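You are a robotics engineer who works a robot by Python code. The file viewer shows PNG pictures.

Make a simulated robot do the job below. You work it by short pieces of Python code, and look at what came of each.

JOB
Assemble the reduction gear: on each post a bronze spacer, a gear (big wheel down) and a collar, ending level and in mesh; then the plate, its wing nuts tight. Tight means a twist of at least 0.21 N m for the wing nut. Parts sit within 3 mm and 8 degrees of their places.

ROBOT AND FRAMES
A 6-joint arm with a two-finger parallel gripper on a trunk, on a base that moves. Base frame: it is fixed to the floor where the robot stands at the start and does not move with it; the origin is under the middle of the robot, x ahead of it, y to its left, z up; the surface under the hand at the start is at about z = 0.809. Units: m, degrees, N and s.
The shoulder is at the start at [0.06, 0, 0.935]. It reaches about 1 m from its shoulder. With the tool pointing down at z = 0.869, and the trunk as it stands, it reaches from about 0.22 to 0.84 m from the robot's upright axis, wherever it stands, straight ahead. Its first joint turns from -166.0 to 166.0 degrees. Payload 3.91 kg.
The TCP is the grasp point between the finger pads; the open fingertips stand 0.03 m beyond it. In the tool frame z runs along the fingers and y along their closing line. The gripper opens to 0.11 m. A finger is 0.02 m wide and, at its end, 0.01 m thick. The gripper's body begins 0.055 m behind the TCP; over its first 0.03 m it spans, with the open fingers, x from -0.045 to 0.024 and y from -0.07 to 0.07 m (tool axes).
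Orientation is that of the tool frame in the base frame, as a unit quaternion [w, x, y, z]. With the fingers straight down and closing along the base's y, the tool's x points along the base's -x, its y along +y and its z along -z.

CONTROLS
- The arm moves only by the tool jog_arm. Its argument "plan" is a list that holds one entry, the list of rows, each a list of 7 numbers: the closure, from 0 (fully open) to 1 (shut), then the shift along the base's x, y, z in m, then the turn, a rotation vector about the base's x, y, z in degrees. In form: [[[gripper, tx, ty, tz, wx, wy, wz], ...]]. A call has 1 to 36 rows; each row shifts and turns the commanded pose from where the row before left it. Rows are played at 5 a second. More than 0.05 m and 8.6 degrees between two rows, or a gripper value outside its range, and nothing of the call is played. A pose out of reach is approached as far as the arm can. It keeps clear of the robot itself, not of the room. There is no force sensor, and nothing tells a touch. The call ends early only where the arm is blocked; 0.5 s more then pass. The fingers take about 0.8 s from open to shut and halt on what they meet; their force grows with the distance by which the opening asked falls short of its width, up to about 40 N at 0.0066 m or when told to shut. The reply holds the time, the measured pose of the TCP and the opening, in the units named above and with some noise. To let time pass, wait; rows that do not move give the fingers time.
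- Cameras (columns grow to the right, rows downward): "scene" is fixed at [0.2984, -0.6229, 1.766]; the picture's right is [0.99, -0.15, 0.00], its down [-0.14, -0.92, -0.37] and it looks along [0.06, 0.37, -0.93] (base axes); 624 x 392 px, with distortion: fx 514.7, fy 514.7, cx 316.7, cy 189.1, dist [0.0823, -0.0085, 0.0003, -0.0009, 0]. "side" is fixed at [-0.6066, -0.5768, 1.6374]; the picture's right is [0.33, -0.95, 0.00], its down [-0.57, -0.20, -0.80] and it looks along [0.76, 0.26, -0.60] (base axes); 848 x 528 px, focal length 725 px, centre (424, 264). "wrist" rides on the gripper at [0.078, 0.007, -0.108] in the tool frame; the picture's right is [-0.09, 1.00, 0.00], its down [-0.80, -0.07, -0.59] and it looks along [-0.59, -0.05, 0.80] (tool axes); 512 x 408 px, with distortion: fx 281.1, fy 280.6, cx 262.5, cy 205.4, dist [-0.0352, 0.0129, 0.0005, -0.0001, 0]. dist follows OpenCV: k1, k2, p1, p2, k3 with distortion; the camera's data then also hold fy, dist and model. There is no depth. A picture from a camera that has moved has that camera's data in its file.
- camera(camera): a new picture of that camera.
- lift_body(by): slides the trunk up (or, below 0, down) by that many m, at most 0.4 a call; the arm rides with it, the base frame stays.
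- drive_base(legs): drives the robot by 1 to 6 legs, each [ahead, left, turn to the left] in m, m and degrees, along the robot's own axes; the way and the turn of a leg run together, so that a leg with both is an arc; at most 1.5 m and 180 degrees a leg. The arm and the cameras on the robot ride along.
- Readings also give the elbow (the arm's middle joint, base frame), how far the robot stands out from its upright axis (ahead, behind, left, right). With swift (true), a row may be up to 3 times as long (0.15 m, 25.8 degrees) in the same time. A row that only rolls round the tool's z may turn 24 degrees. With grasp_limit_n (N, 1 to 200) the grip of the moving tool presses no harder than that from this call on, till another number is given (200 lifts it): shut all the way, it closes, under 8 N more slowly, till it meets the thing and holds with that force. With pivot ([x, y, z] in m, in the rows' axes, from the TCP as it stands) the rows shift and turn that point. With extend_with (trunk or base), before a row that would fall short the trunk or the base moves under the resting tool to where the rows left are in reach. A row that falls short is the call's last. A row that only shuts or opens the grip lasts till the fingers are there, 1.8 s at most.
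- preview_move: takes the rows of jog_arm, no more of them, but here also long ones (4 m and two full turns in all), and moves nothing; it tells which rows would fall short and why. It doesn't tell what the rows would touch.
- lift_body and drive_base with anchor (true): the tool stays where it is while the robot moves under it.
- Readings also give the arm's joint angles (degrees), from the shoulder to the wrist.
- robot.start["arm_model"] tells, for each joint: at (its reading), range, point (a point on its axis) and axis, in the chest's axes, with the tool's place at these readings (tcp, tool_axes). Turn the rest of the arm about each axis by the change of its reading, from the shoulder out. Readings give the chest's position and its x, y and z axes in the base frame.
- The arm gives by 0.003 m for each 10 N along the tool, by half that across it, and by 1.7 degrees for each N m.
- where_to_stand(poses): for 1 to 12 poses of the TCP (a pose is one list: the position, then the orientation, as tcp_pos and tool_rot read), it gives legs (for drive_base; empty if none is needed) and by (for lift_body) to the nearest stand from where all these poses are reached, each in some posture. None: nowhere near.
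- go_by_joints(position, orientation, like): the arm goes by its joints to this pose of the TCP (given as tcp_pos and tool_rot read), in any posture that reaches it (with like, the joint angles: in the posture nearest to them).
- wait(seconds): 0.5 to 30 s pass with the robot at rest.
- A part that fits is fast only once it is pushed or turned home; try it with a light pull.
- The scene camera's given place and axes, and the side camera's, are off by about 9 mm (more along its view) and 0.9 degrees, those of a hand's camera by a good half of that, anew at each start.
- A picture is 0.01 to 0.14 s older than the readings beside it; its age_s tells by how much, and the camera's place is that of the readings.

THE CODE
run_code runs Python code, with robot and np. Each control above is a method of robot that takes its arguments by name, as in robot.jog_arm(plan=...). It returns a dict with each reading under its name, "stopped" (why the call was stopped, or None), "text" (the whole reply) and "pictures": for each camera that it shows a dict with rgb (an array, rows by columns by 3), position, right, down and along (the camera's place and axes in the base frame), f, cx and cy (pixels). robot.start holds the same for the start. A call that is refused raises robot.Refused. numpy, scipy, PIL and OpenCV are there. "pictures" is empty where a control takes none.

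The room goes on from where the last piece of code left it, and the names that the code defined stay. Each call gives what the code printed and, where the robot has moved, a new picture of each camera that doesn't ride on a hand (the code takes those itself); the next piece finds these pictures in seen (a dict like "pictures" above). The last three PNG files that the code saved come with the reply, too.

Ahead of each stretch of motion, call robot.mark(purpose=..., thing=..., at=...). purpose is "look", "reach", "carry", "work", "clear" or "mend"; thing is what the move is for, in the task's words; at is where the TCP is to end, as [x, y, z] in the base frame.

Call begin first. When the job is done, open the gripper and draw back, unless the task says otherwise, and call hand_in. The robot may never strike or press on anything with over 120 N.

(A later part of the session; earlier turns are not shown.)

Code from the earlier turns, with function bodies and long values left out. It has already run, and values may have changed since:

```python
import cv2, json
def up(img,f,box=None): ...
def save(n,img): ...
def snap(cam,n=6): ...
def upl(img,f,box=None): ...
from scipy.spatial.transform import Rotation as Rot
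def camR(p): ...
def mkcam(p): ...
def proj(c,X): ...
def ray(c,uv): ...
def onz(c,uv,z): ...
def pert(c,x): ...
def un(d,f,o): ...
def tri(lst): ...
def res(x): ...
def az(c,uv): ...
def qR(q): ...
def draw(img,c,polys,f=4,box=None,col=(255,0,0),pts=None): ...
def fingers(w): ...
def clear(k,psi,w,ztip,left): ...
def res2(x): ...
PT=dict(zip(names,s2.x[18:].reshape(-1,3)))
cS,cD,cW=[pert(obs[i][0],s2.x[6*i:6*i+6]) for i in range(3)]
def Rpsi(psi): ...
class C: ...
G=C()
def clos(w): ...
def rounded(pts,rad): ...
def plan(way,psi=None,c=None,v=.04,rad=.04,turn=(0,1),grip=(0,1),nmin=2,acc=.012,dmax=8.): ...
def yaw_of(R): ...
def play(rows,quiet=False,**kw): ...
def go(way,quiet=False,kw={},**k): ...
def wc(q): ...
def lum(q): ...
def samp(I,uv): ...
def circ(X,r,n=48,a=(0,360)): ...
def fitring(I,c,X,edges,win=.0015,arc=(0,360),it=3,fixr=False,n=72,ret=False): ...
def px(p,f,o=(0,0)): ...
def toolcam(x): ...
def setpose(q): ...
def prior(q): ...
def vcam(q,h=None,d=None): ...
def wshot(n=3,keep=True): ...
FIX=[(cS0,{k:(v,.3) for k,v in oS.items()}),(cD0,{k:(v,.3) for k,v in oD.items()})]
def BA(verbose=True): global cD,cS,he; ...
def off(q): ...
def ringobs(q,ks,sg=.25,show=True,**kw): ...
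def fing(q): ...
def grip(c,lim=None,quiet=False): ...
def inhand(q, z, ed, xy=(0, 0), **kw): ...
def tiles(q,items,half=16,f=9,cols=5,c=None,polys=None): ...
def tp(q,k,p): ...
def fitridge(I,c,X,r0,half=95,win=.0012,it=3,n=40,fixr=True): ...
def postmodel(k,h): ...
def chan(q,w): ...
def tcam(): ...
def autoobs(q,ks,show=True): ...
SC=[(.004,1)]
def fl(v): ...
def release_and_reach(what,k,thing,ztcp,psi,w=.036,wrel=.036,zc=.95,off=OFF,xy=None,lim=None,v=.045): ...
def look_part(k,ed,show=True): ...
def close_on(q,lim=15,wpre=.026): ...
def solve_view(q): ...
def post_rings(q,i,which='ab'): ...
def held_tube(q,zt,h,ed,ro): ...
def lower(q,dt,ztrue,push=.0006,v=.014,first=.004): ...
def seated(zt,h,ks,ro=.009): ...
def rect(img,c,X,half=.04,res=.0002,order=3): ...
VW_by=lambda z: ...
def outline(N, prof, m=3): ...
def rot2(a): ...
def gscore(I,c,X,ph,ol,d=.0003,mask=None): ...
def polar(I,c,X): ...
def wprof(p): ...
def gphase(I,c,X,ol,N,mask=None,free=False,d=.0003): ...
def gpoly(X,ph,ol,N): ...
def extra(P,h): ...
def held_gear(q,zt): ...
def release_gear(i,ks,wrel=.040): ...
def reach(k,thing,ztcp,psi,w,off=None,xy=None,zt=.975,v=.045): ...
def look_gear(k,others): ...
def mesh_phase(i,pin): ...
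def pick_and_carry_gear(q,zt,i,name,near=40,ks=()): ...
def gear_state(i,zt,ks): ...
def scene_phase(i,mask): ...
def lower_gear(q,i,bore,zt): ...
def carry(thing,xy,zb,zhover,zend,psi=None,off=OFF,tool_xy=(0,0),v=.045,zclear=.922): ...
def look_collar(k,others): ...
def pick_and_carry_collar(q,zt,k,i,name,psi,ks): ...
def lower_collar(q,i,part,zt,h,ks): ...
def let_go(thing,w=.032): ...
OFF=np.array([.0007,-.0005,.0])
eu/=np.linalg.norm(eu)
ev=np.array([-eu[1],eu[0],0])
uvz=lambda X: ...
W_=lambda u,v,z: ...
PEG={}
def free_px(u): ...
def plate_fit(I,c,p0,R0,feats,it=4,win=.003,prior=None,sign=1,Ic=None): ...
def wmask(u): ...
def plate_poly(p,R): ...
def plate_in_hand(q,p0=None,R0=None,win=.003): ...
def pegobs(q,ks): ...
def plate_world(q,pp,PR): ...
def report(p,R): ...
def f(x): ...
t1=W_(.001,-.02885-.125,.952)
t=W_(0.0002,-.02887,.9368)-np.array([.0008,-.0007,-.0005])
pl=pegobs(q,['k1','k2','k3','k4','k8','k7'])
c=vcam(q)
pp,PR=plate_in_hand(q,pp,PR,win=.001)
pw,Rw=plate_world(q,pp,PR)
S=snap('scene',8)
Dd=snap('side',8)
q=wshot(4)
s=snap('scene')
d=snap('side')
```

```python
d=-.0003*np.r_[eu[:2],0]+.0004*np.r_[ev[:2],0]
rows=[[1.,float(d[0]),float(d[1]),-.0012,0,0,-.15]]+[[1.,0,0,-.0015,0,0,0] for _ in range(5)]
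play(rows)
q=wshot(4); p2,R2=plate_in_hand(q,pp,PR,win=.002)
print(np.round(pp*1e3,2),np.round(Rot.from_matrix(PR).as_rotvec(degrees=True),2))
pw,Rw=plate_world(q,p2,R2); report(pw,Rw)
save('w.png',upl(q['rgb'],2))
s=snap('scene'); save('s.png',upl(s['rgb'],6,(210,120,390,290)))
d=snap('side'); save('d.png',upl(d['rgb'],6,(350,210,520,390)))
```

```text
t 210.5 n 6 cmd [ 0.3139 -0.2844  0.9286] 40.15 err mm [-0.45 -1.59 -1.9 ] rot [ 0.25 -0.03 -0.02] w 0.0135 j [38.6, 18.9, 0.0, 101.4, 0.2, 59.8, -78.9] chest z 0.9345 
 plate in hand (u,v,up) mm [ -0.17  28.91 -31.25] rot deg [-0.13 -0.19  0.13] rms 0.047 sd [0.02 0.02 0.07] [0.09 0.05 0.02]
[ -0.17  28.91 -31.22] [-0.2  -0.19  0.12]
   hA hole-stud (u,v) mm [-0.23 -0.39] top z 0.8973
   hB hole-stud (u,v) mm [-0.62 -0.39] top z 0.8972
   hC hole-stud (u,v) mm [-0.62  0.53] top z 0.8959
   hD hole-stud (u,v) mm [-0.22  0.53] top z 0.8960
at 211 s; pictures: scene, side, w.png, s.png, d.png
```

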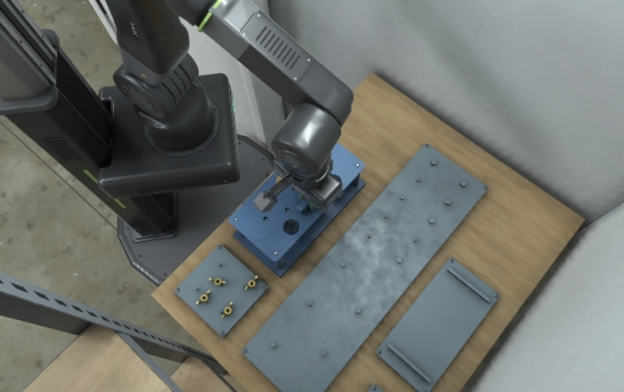

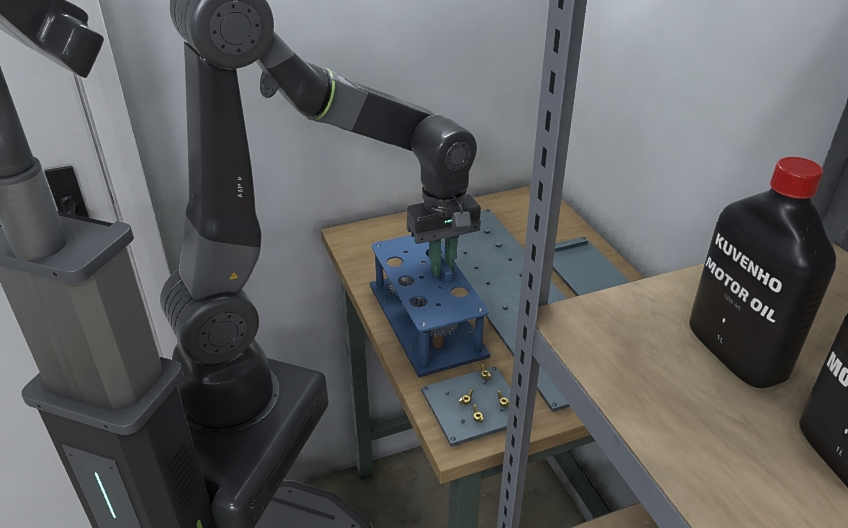

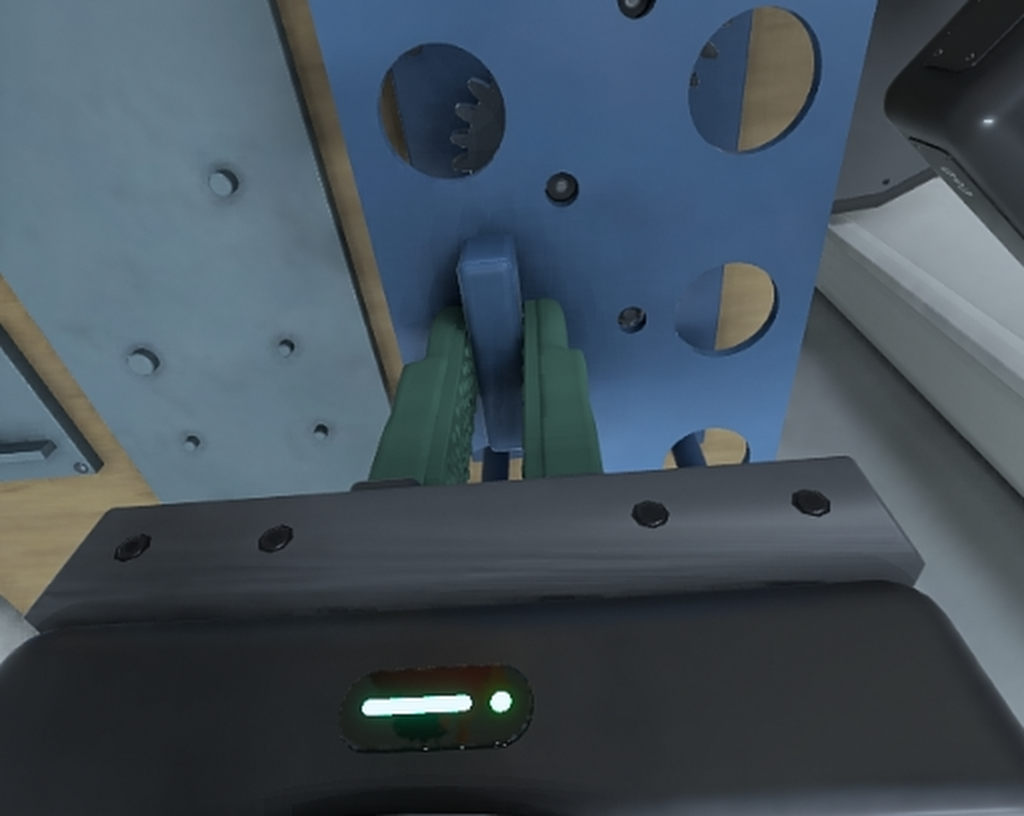

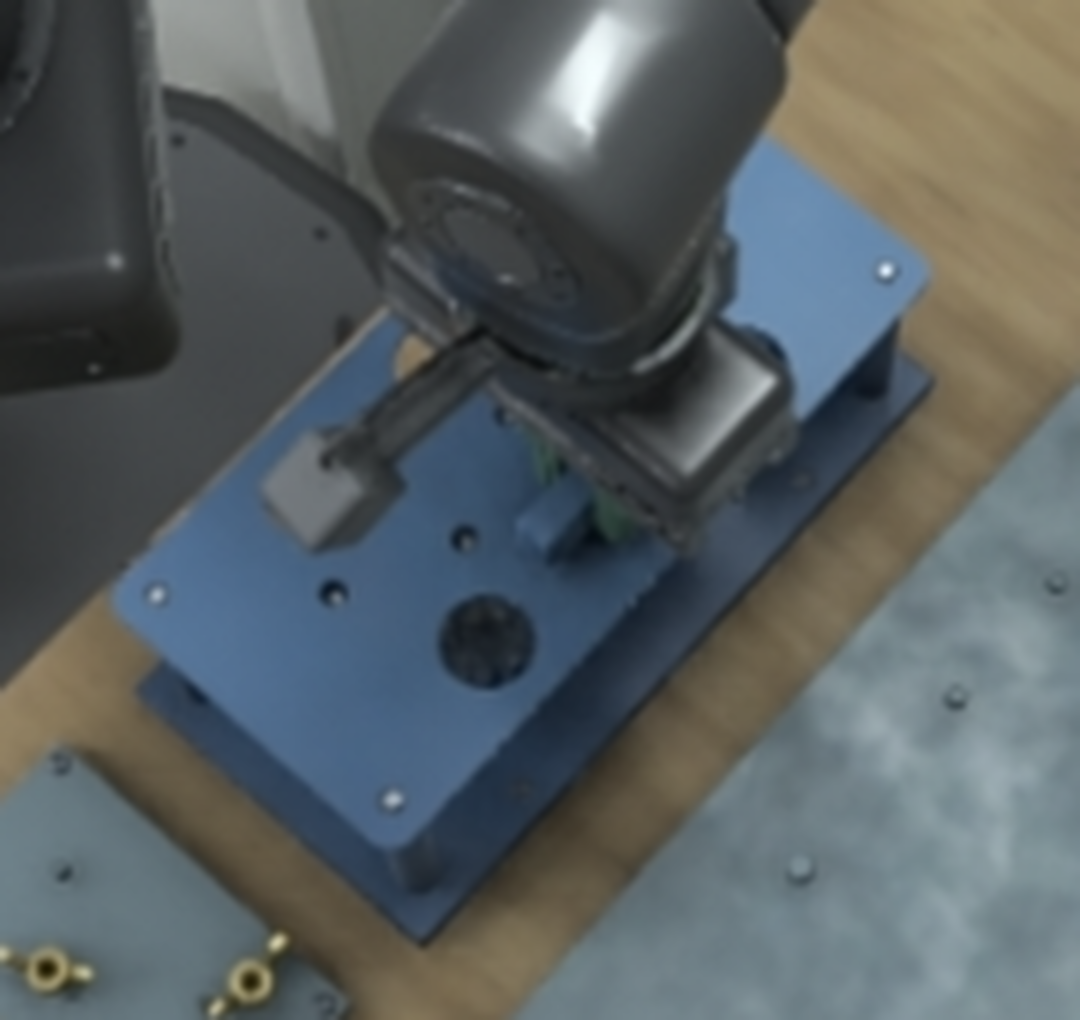

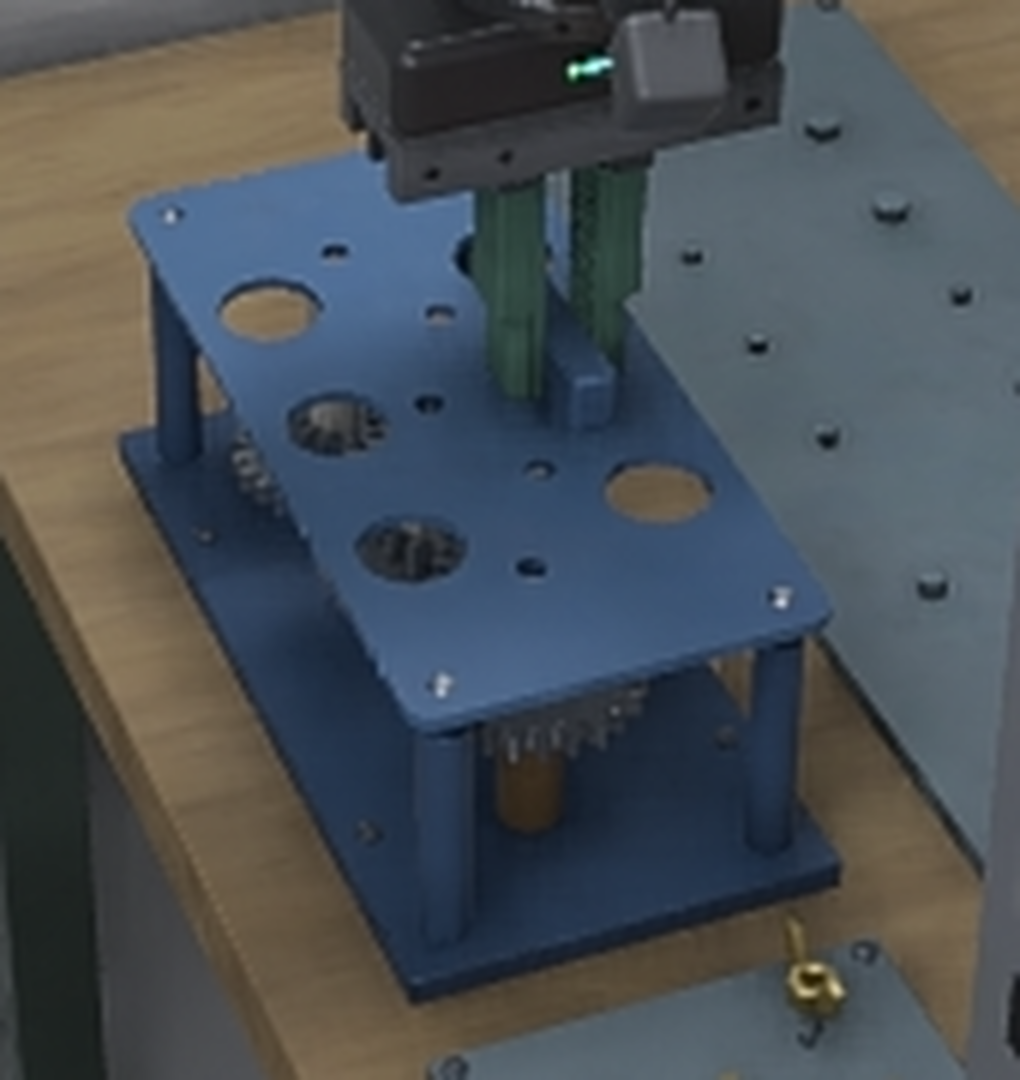

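```python
rows=[[1.,0,0,-dz,0,0,0] for dz in [.0012,.0018,.0018,.0018,.0016,.0011]]
play(rows)
q=wshot(4); p2,R2=plate_in_hand(q,pp,PR,win=.002)
pl=pegobs(q,[k for k in PEG]) if False else None
print(list(PT.keys()))
save('w.png',upl(q['rgb'],2))
s=snap('scene'); save('s.png',upl(s['rgb'],6,(210,120,390,290)))
d=snap('side'); save('d.png',upl(d['rgb'],6,(350,210,520,390)))
```

```text
t 212.0 n 6 cmd [ 0.3139 -0.2844  0.9193] 40.15 err mm [ 1.55 -1.09 -0.7 ] rot [0.07 0.15 0.09] w 0.0135 j [38.4, 19.7, 0.0, 102.1, 0.1, 58.4, -78.6] chest z 0.9345 
 plate in hand (u,v,up) mm [ -0.16  28.93 -31.13] rot deg [-0.31 -0.18  0.13] rms 0.045 sd [0.02 0.02 0.06] [0.07 0.05 0.02]
['A', 'B', 'C', 'D', 'P1', 'P2', 'P3', 'P4', 'P5', 'bsA', 'bsB', 'bsC', 'bsD', 'ca', 'cb', 'cc', 'cd', 'ce', 'g1', 'g2', 'g3', 'g4', 'g5', 'h1', 'h2', 'h3', 'hA', 'hB', 'hD', 'n1', 'n2', 'n3', 'n4', 'ns1', 'ns2', 'ns3', 'sa', 'sb', 'sc', 'sd', 'se', 'ts1', 'ts3', 'ts2', 'a5', 'b5', 'a4', 'b4', 'a3', 'b3', 'a2', 'b2', 'a1', 'b1', 'h4', 'h5', 'hC', 'k1', 'k2', 'k3', 'k4', 'k8', 'k7']
at 212 s; pictures: scene, side, w.png, s.png, d.png
```

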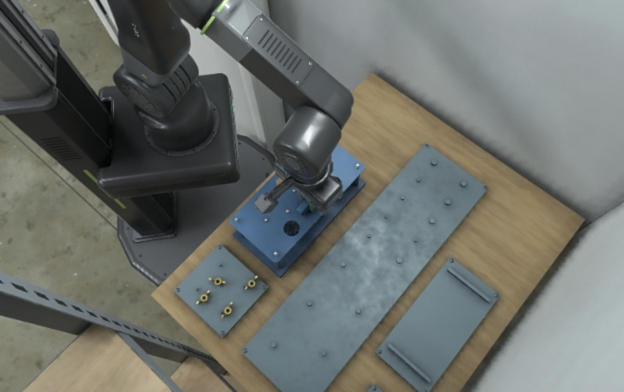

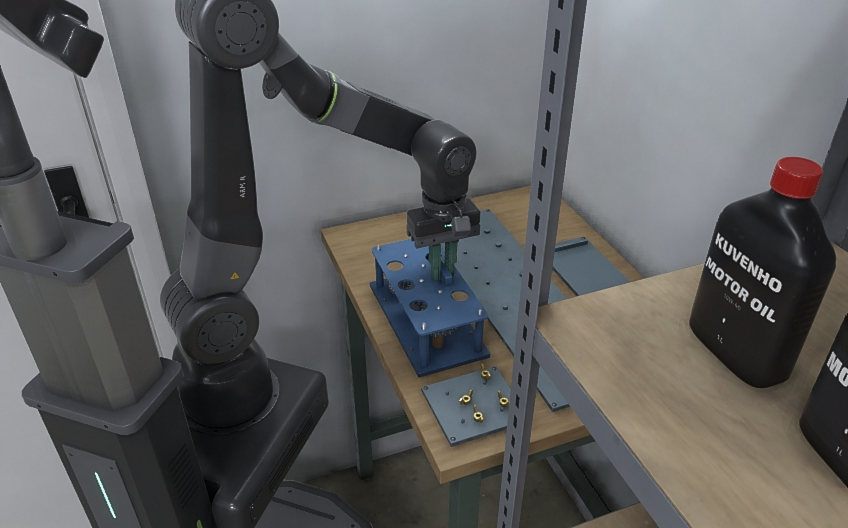

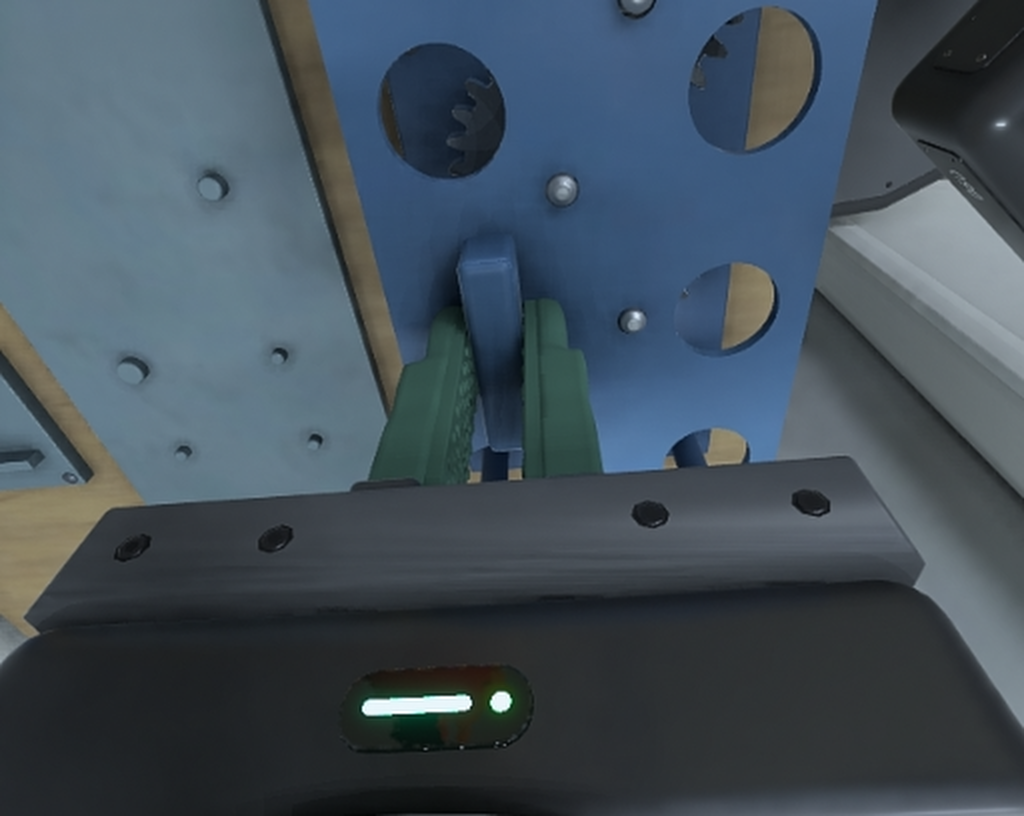

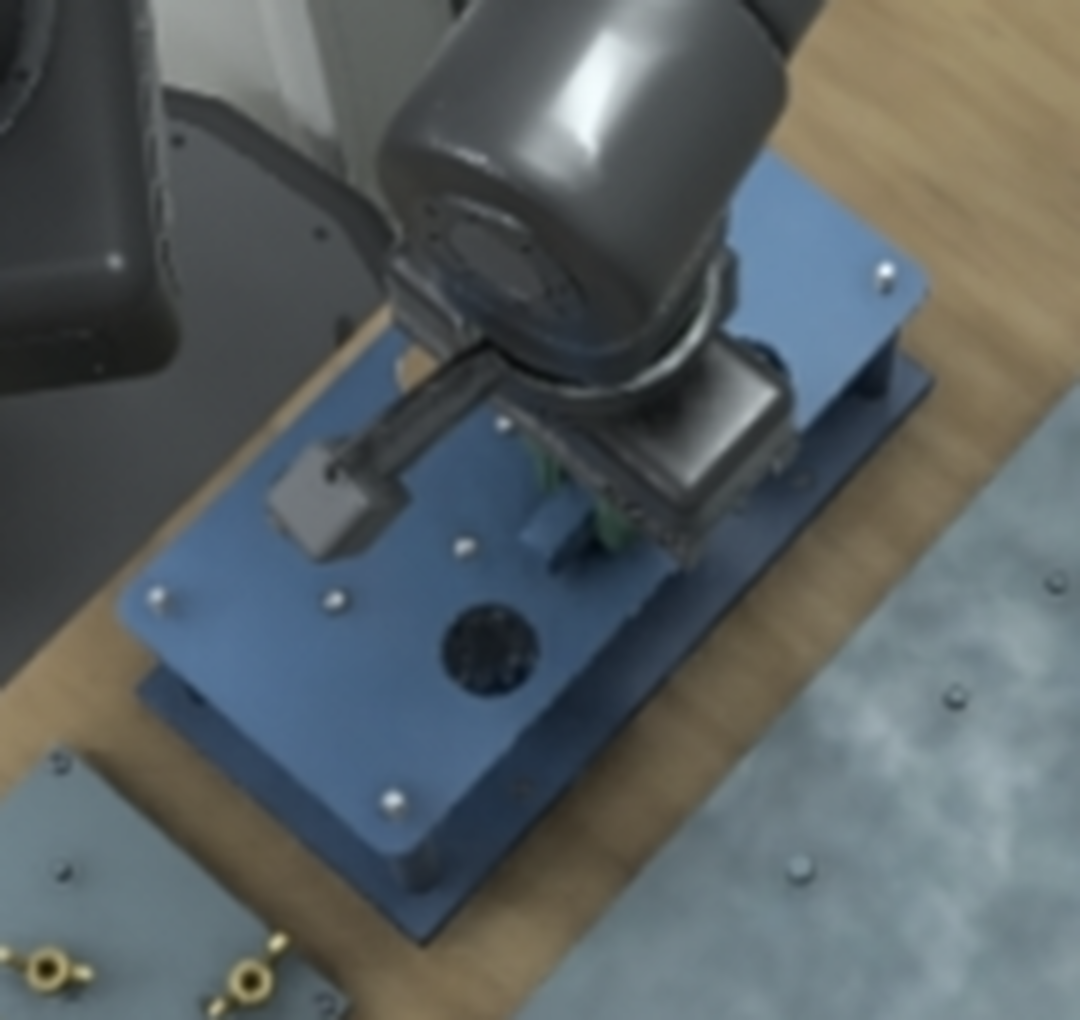

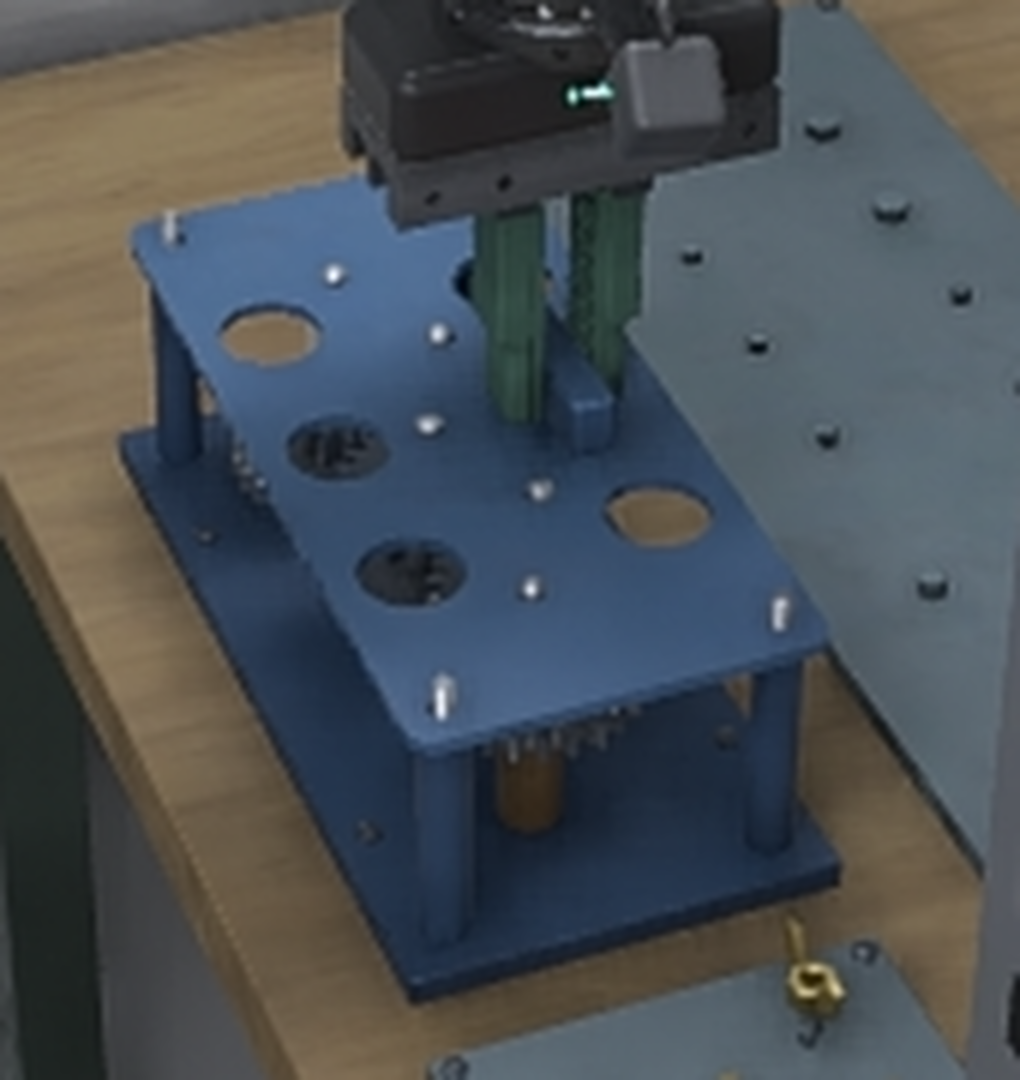

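```python
pl=pegobs(q,[k for k in PEG]); solve_view(q); pw,Rw=plate_world(q,p2,R2); report(pw,Rw); print(pw)
s=snap('scene',12); d=snap('side',12)
T=[]
for k in ['n1','n2','n3','n4']:
    im=rect(s['rgb'],cS,np.r_[PT[k][:2],.820],half=.03,res=.00015).copy(); cv2.putText(im,k,(4,16),0,.55,(255,255,0),1); T.append(im)
save('n.png',np.vstack([np.hstack(T[:2]),np.hstack(T[2:])]))
save('d.png',upl(d['rgb'],11,(420,355,520,445)))
print([PT[k] for k in ['n1','n2','n3','n4']])
```

```text
k1 [4.12] 0.06 [-0.41  0.16  0.  ]
k2 [2.57] 0.08 [-0.39  0.49  0.  ]
k3 [2.18] 0.07 [-0.57  0.6   0.  ]
k4 [5.61] 0.1 [-0.02  0.33  0.  ]
view rms 0.13 true-cmd [ 1.42 -0.65 -0.3 ] -tcp [-0.14  0.44  0.4 ] rot [ 0.12  0.09 -0.06]
   hA hole-stud (u,v) mm [ 0.68 -0.37] top z 0.8882
   hB hole-stud (u,v) mm [ 0.21 -0.37] top z 0.8884
   hC hole-stud (u,v) mm [0.22 0.72] top z 0.8877
   hD hole-stud (u,v) mm [0.68 0.72] top z 0.8875
[ 0.2966 -0.263   0.8879]
[array([ 0.1256, -0.3864,  0.8161]), array([ 0.1876, -0.3993,  0.8145]), array([ 0.0988, -0.4125,  0.816 ]), array([ 0.1401, -0.4417,  0.816 ])]
at 212 s; pictures: n.png, d.png
```

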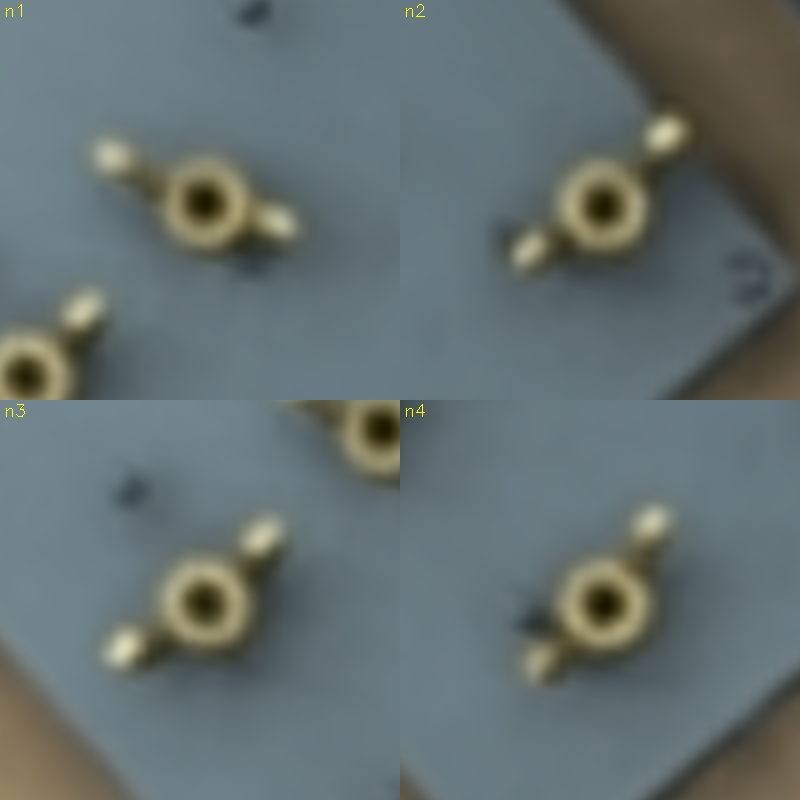

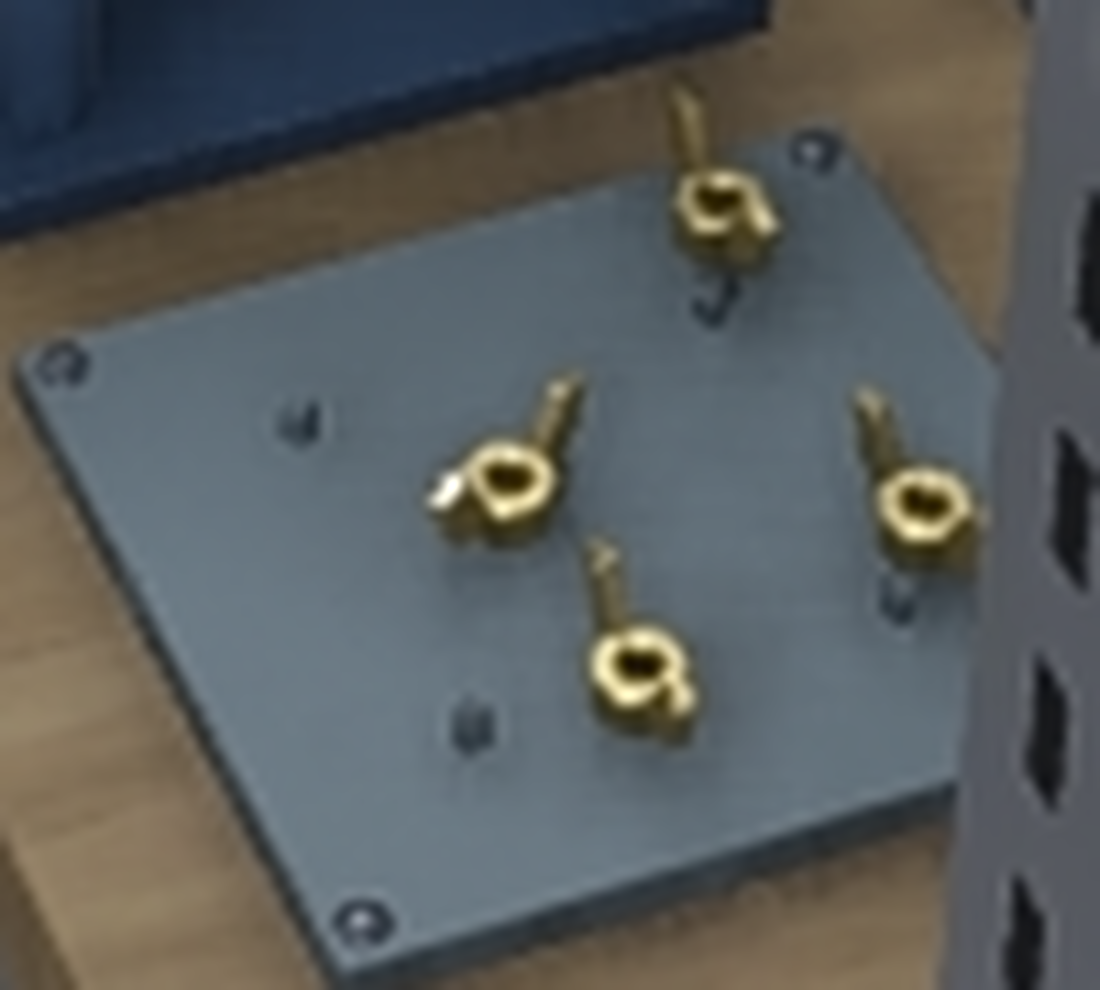

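```python
ZP=.8875
WD=dict(n1=159.1,n2=40.3,n3=38.4,n4=51.3)
let_go('plate',.030)
t=np.r_[PT['n2'][:2],.866]-OFF
robot.mark(purpose='reach',thing='wing nut',at=fl([t[0],t[1],.841]))
zt=.958
rows=plan([np.r_[G.p[:2],zt],np.r_[t[:2],zt],t],psi=40.3,c=clos(.028),rad=[.03,.04],v=.04)
P=G.p+np.cumsum(np.array(rows)[:,1:4],0); print(np.round([uvz(p) for p in P],3))
play(rows)
q=wshot(6); save('w.png',upl(q['rgb'],2))
d=snap('side'); save('d.png',upl(d['rgb'],5,(350,210,560,450)))
```

```text
[[-0.    -0.027  0.925]
 [-0.003 -0.027  0.943]
 [-0.027 -0.028  0.958]
 [-0.06  -0.029  0.958]
 [-0.094 -0.03   0.958]
 [-0.127 -0.031  0.958]
 [-0.159 -0.032  0.95 ]
 [-0.171 -0.032  0.92 ]
 [-0.171 -0.032  0.89 ]
 [-0.171 -0.032  0.872]
 [-0.171 -0.032  0.866]]
t 215.6 n 11 cmd [ 0.1869 -0.3988  0.866 ] 40.3 err mm [ 2.03 -2.37 -1.3 ] rot [ 0.07  0.15 -0.06] w 0.0287 j [63.3, 29.1, 0.0, 99.8, -0.1, 51.2, -103.5] chest z 0.9345
at 216 s; pictures: scene, side, w.png, d.png
```

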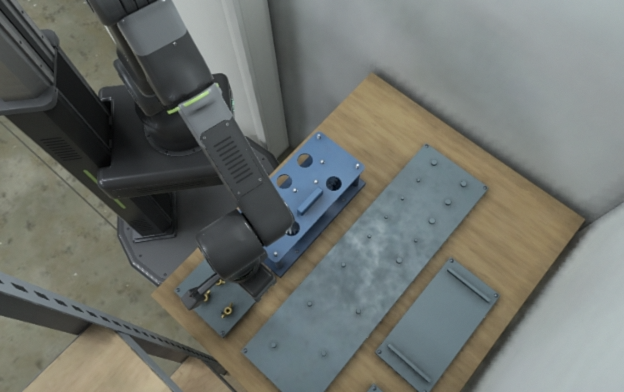

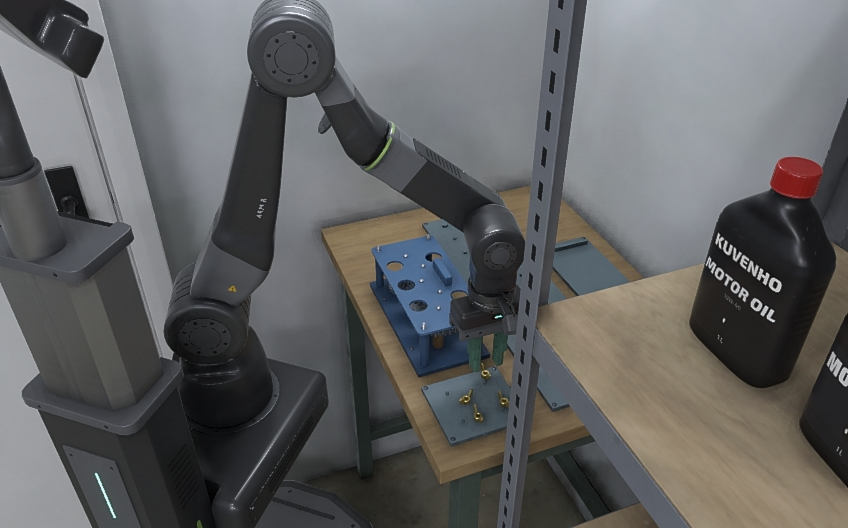

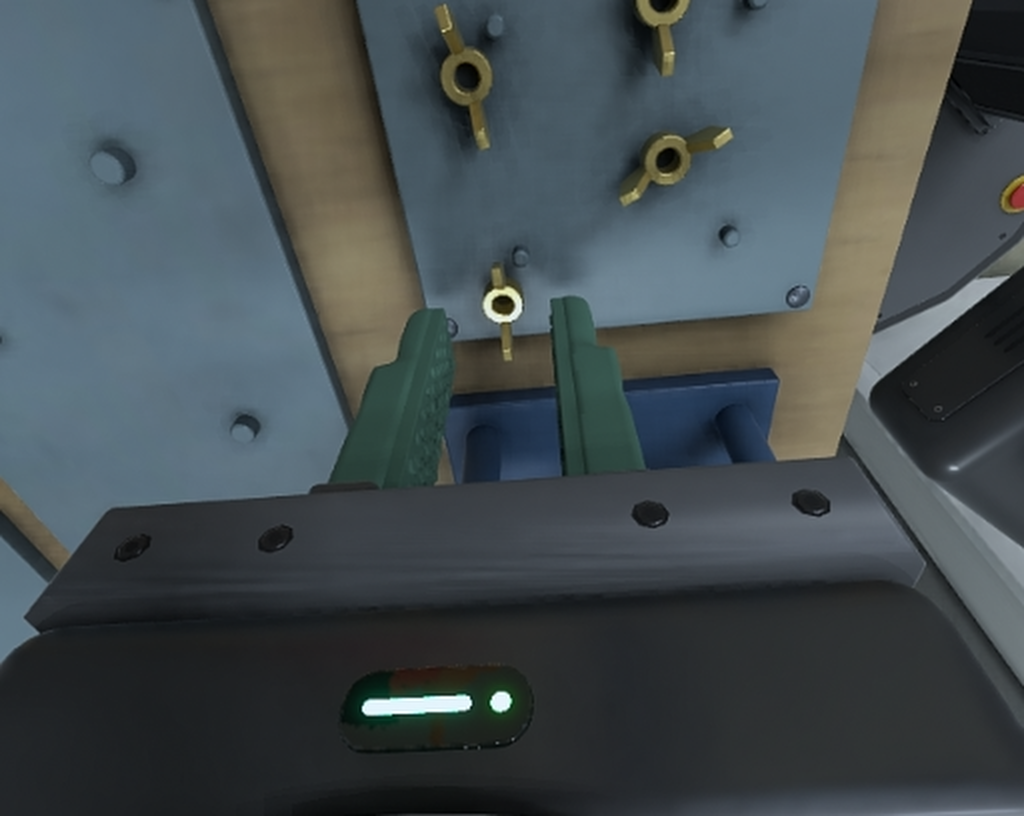

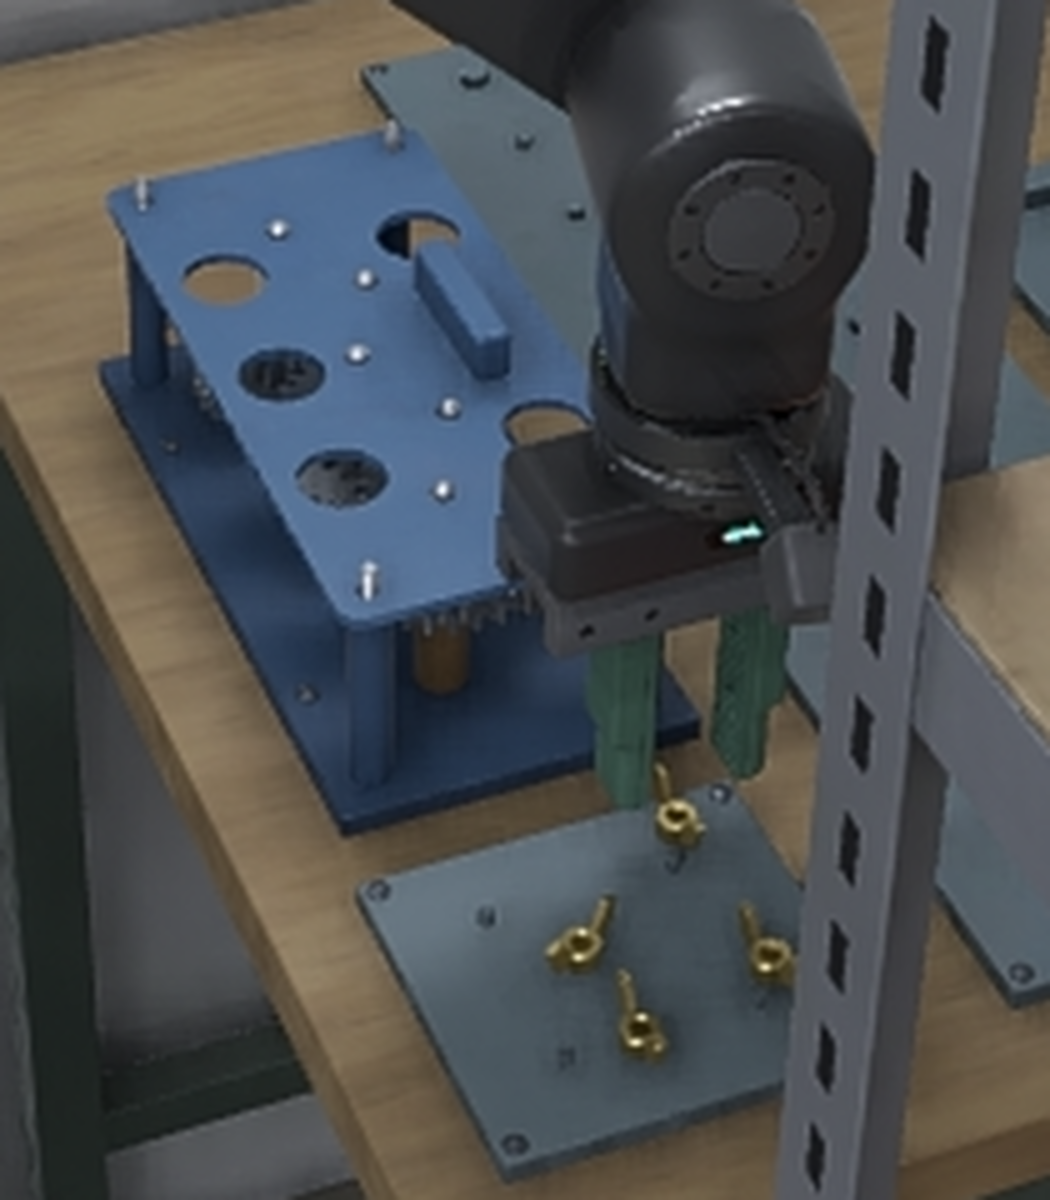

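```python
q=wshot(10)
print(SC)
pl=autoobs(q,['ns1','ns2','ns3']); pl+=pegobs(q,list(PEG))
save('t.png',tiles(q,['n1','n2','n3','n4'],half=42,f=7,cols=2))
save('w.png',draw(q['rgb'],vcam(q),pl+fing(q),f=3,box=(0,0,512,260)))
print({k:PT[k] for k in ['ns1','ns2','ns3']})
```

```text
[(0.004, 1)]
ns1 [4.08] 0.06 [-0.22 -0.82  0.  ]
ns2 [4.24] 0.033 [ 0.61 -0.39  0.  ]
k6 [4.02] 0.08 [ 1.26 -0.09  0.  ]
{'ns1': array([ 0.133 , -0.3181,  0.8083]), 'ns2': array([ 0.2094, -0.4087,  0.8083]), 'ns3': array([ 0.0508, -0.3887,  0.8084])}
at 216 s; pictures: t.png, w.png
```

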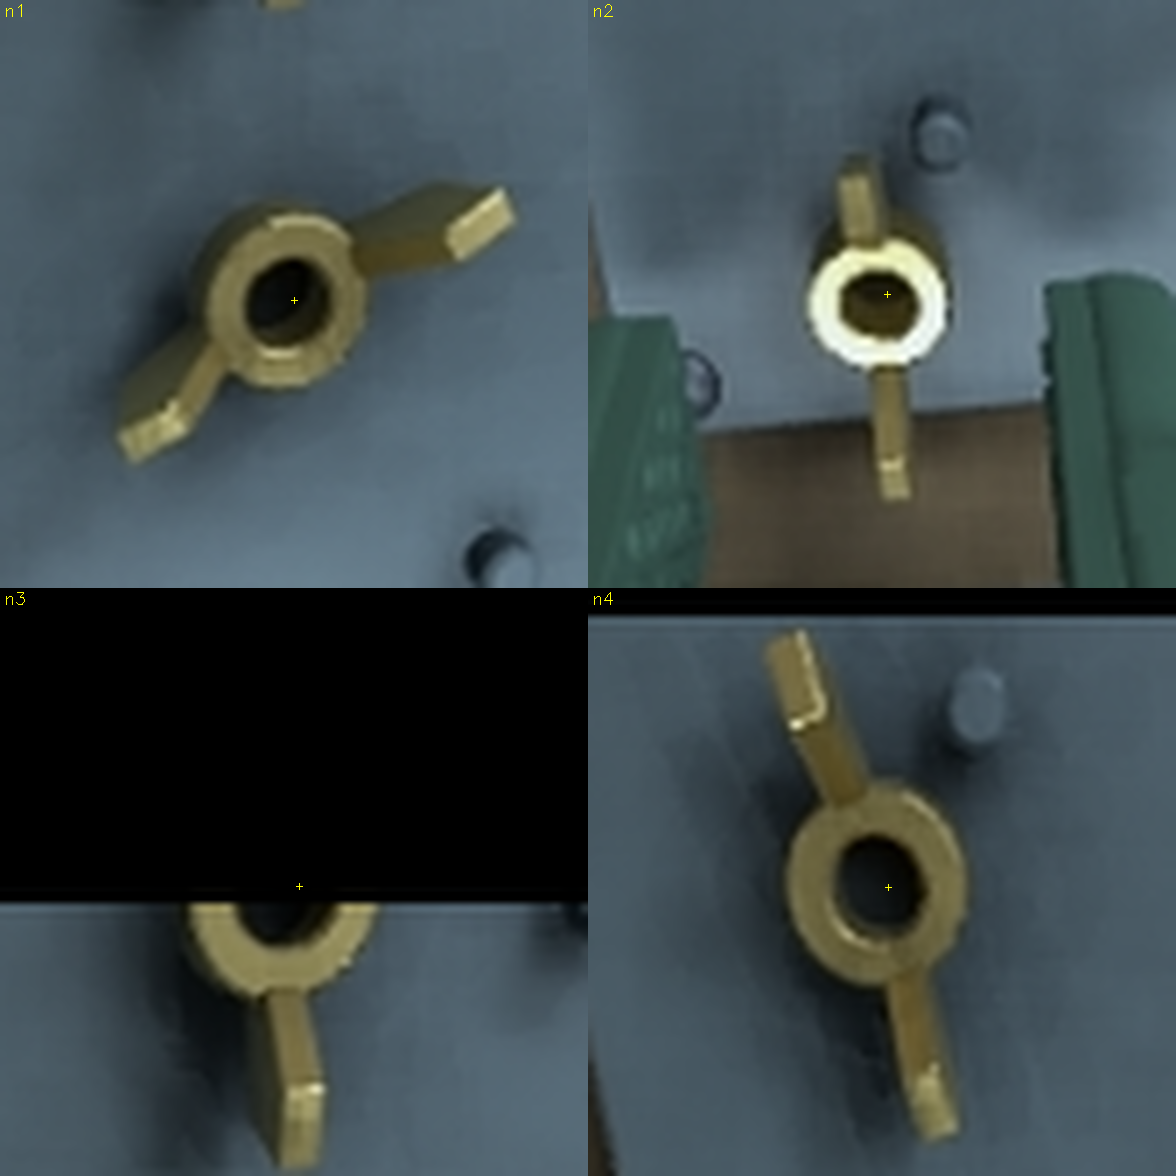

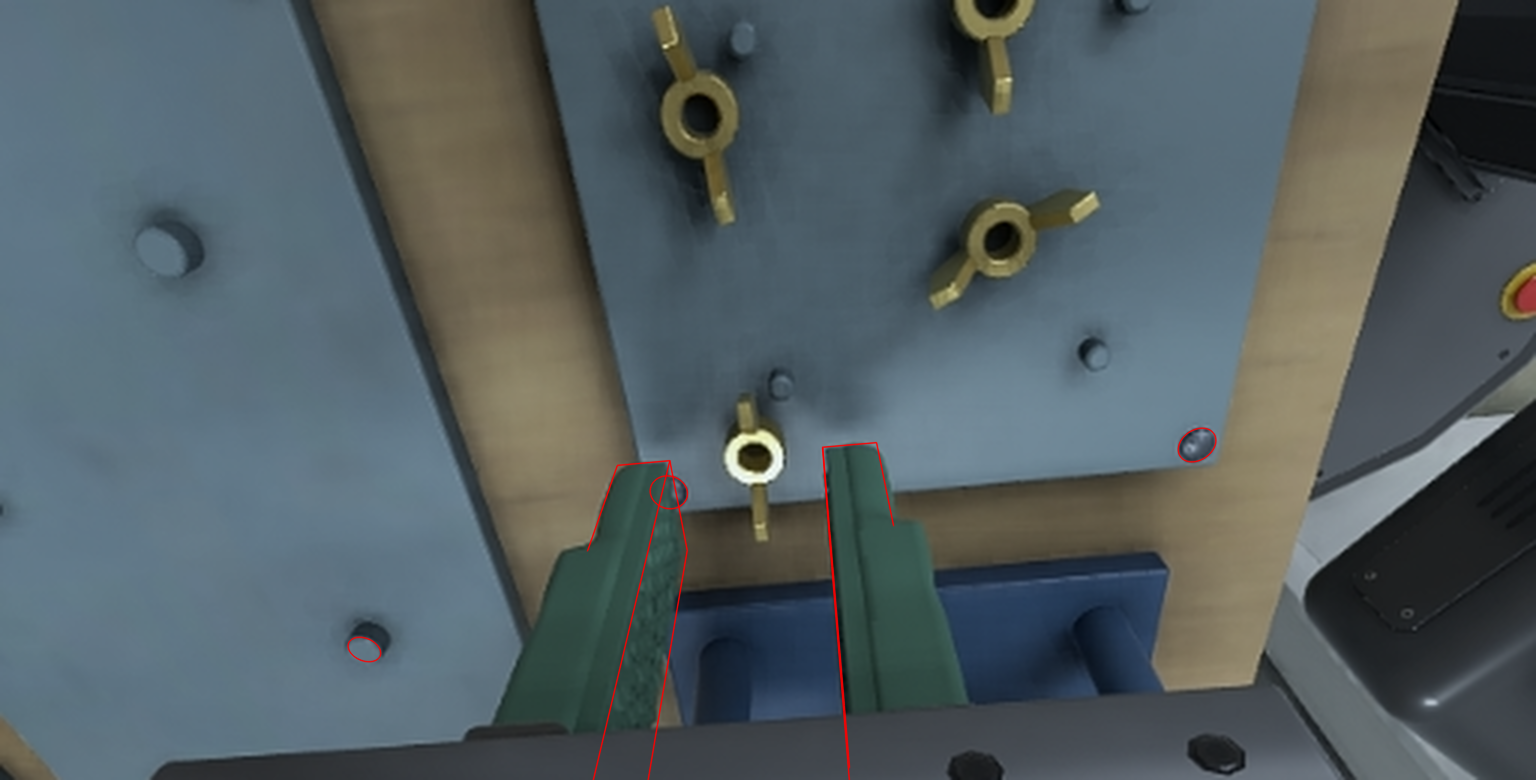

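```python
del q['o']['ns2']
c=vcam(q)
def yel(q): f=q['f32']; return f[...,0]+f[...,1]-2*f[...,2]+0.*f[...,0]
NU=[(.0034,1),(.0065,-1)]
pl=[]; q['Y']=yel(q); Is=lum(s); 
qn=q
for k in ['n1','n2','n4']:
    X0=np.r_[PT[k][:2],.816]
    X,rs,rms=fitring(q['I'],c,X0,NU,win=.002); X,rs,rms=fitring(q['I'],c,X,NU,win=.001)
    Xs,rss,_=fitring(Is,cS,X0,NU,win=.002)
    q['o'][k]=(proj(c,X),.25)
    print(k,X,np.round(rs*1e3,2),round(rms,3),'scene',Xs,np.round(rss*1e3,2),'tri',tri([(c,proj(c,X)),(cS,proj(cS,Xs))]))
    pl+=[circ(X,r) for r in rs]
print([ (k,FIX[0][1].get(k),FIX[1][1].get(k)) for k in ['n1','n2','n3','n4']])
save('t.png',tiles(q,['n1','n2','n3','n4'],half=42,f=7,cols=2,polys=pl)); print(q['org'])
```

```text
n1 [ 0.1261 -0.3866  0.816 ] [3.43 6.33] 0.074 scene [ 0.1256 -0.3859  0.816 ] [2.95 6.42] tri [ 0.1259 -0.3864  0.8166]
n2 [ 0.1884 -0.3996  0.816 ] [3.66 6.2 ] 0.079 scene [ 0.1875 -0.3993  0.816 ] [2.97 6.4 ] tri [ 0.1877 -0.3999  0.8176]
n4 [ 0.1407 -0.4423  0.816 ] [3.4  6.45] 0.057 scene [ 0.1401 -0.4417  0.816 ] [3.06 6.35] tri [ 0.1404 -0.4422  0.8183]
[('n1', (array([217.375, 281.375]), 0.3), (array([465.875, 398.125]), 0.3)), ('n2', (array([251.375, 283.125]), 0.3), (array([484.875, 373.375]), 0.3)), ('n3', (array([203.625, 297.625]), 0.3), (array([477.625, 415.125]), 0.3)), ('n4', (array([227.375, 310.125]), 0.3), (array([503.625, 400.375]), 0.3))]
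{'n1': (array([293,  37]), array([0, 0]), 7), 'n2': (array([210, 109]), array([588,   0]), 7), 'n3': (array([291, -45]), array([  0, 588]), 7), 'n4': (array([192,  -4]), array([588, 588]), 7)}
at 216 s; pictures: t.png
```

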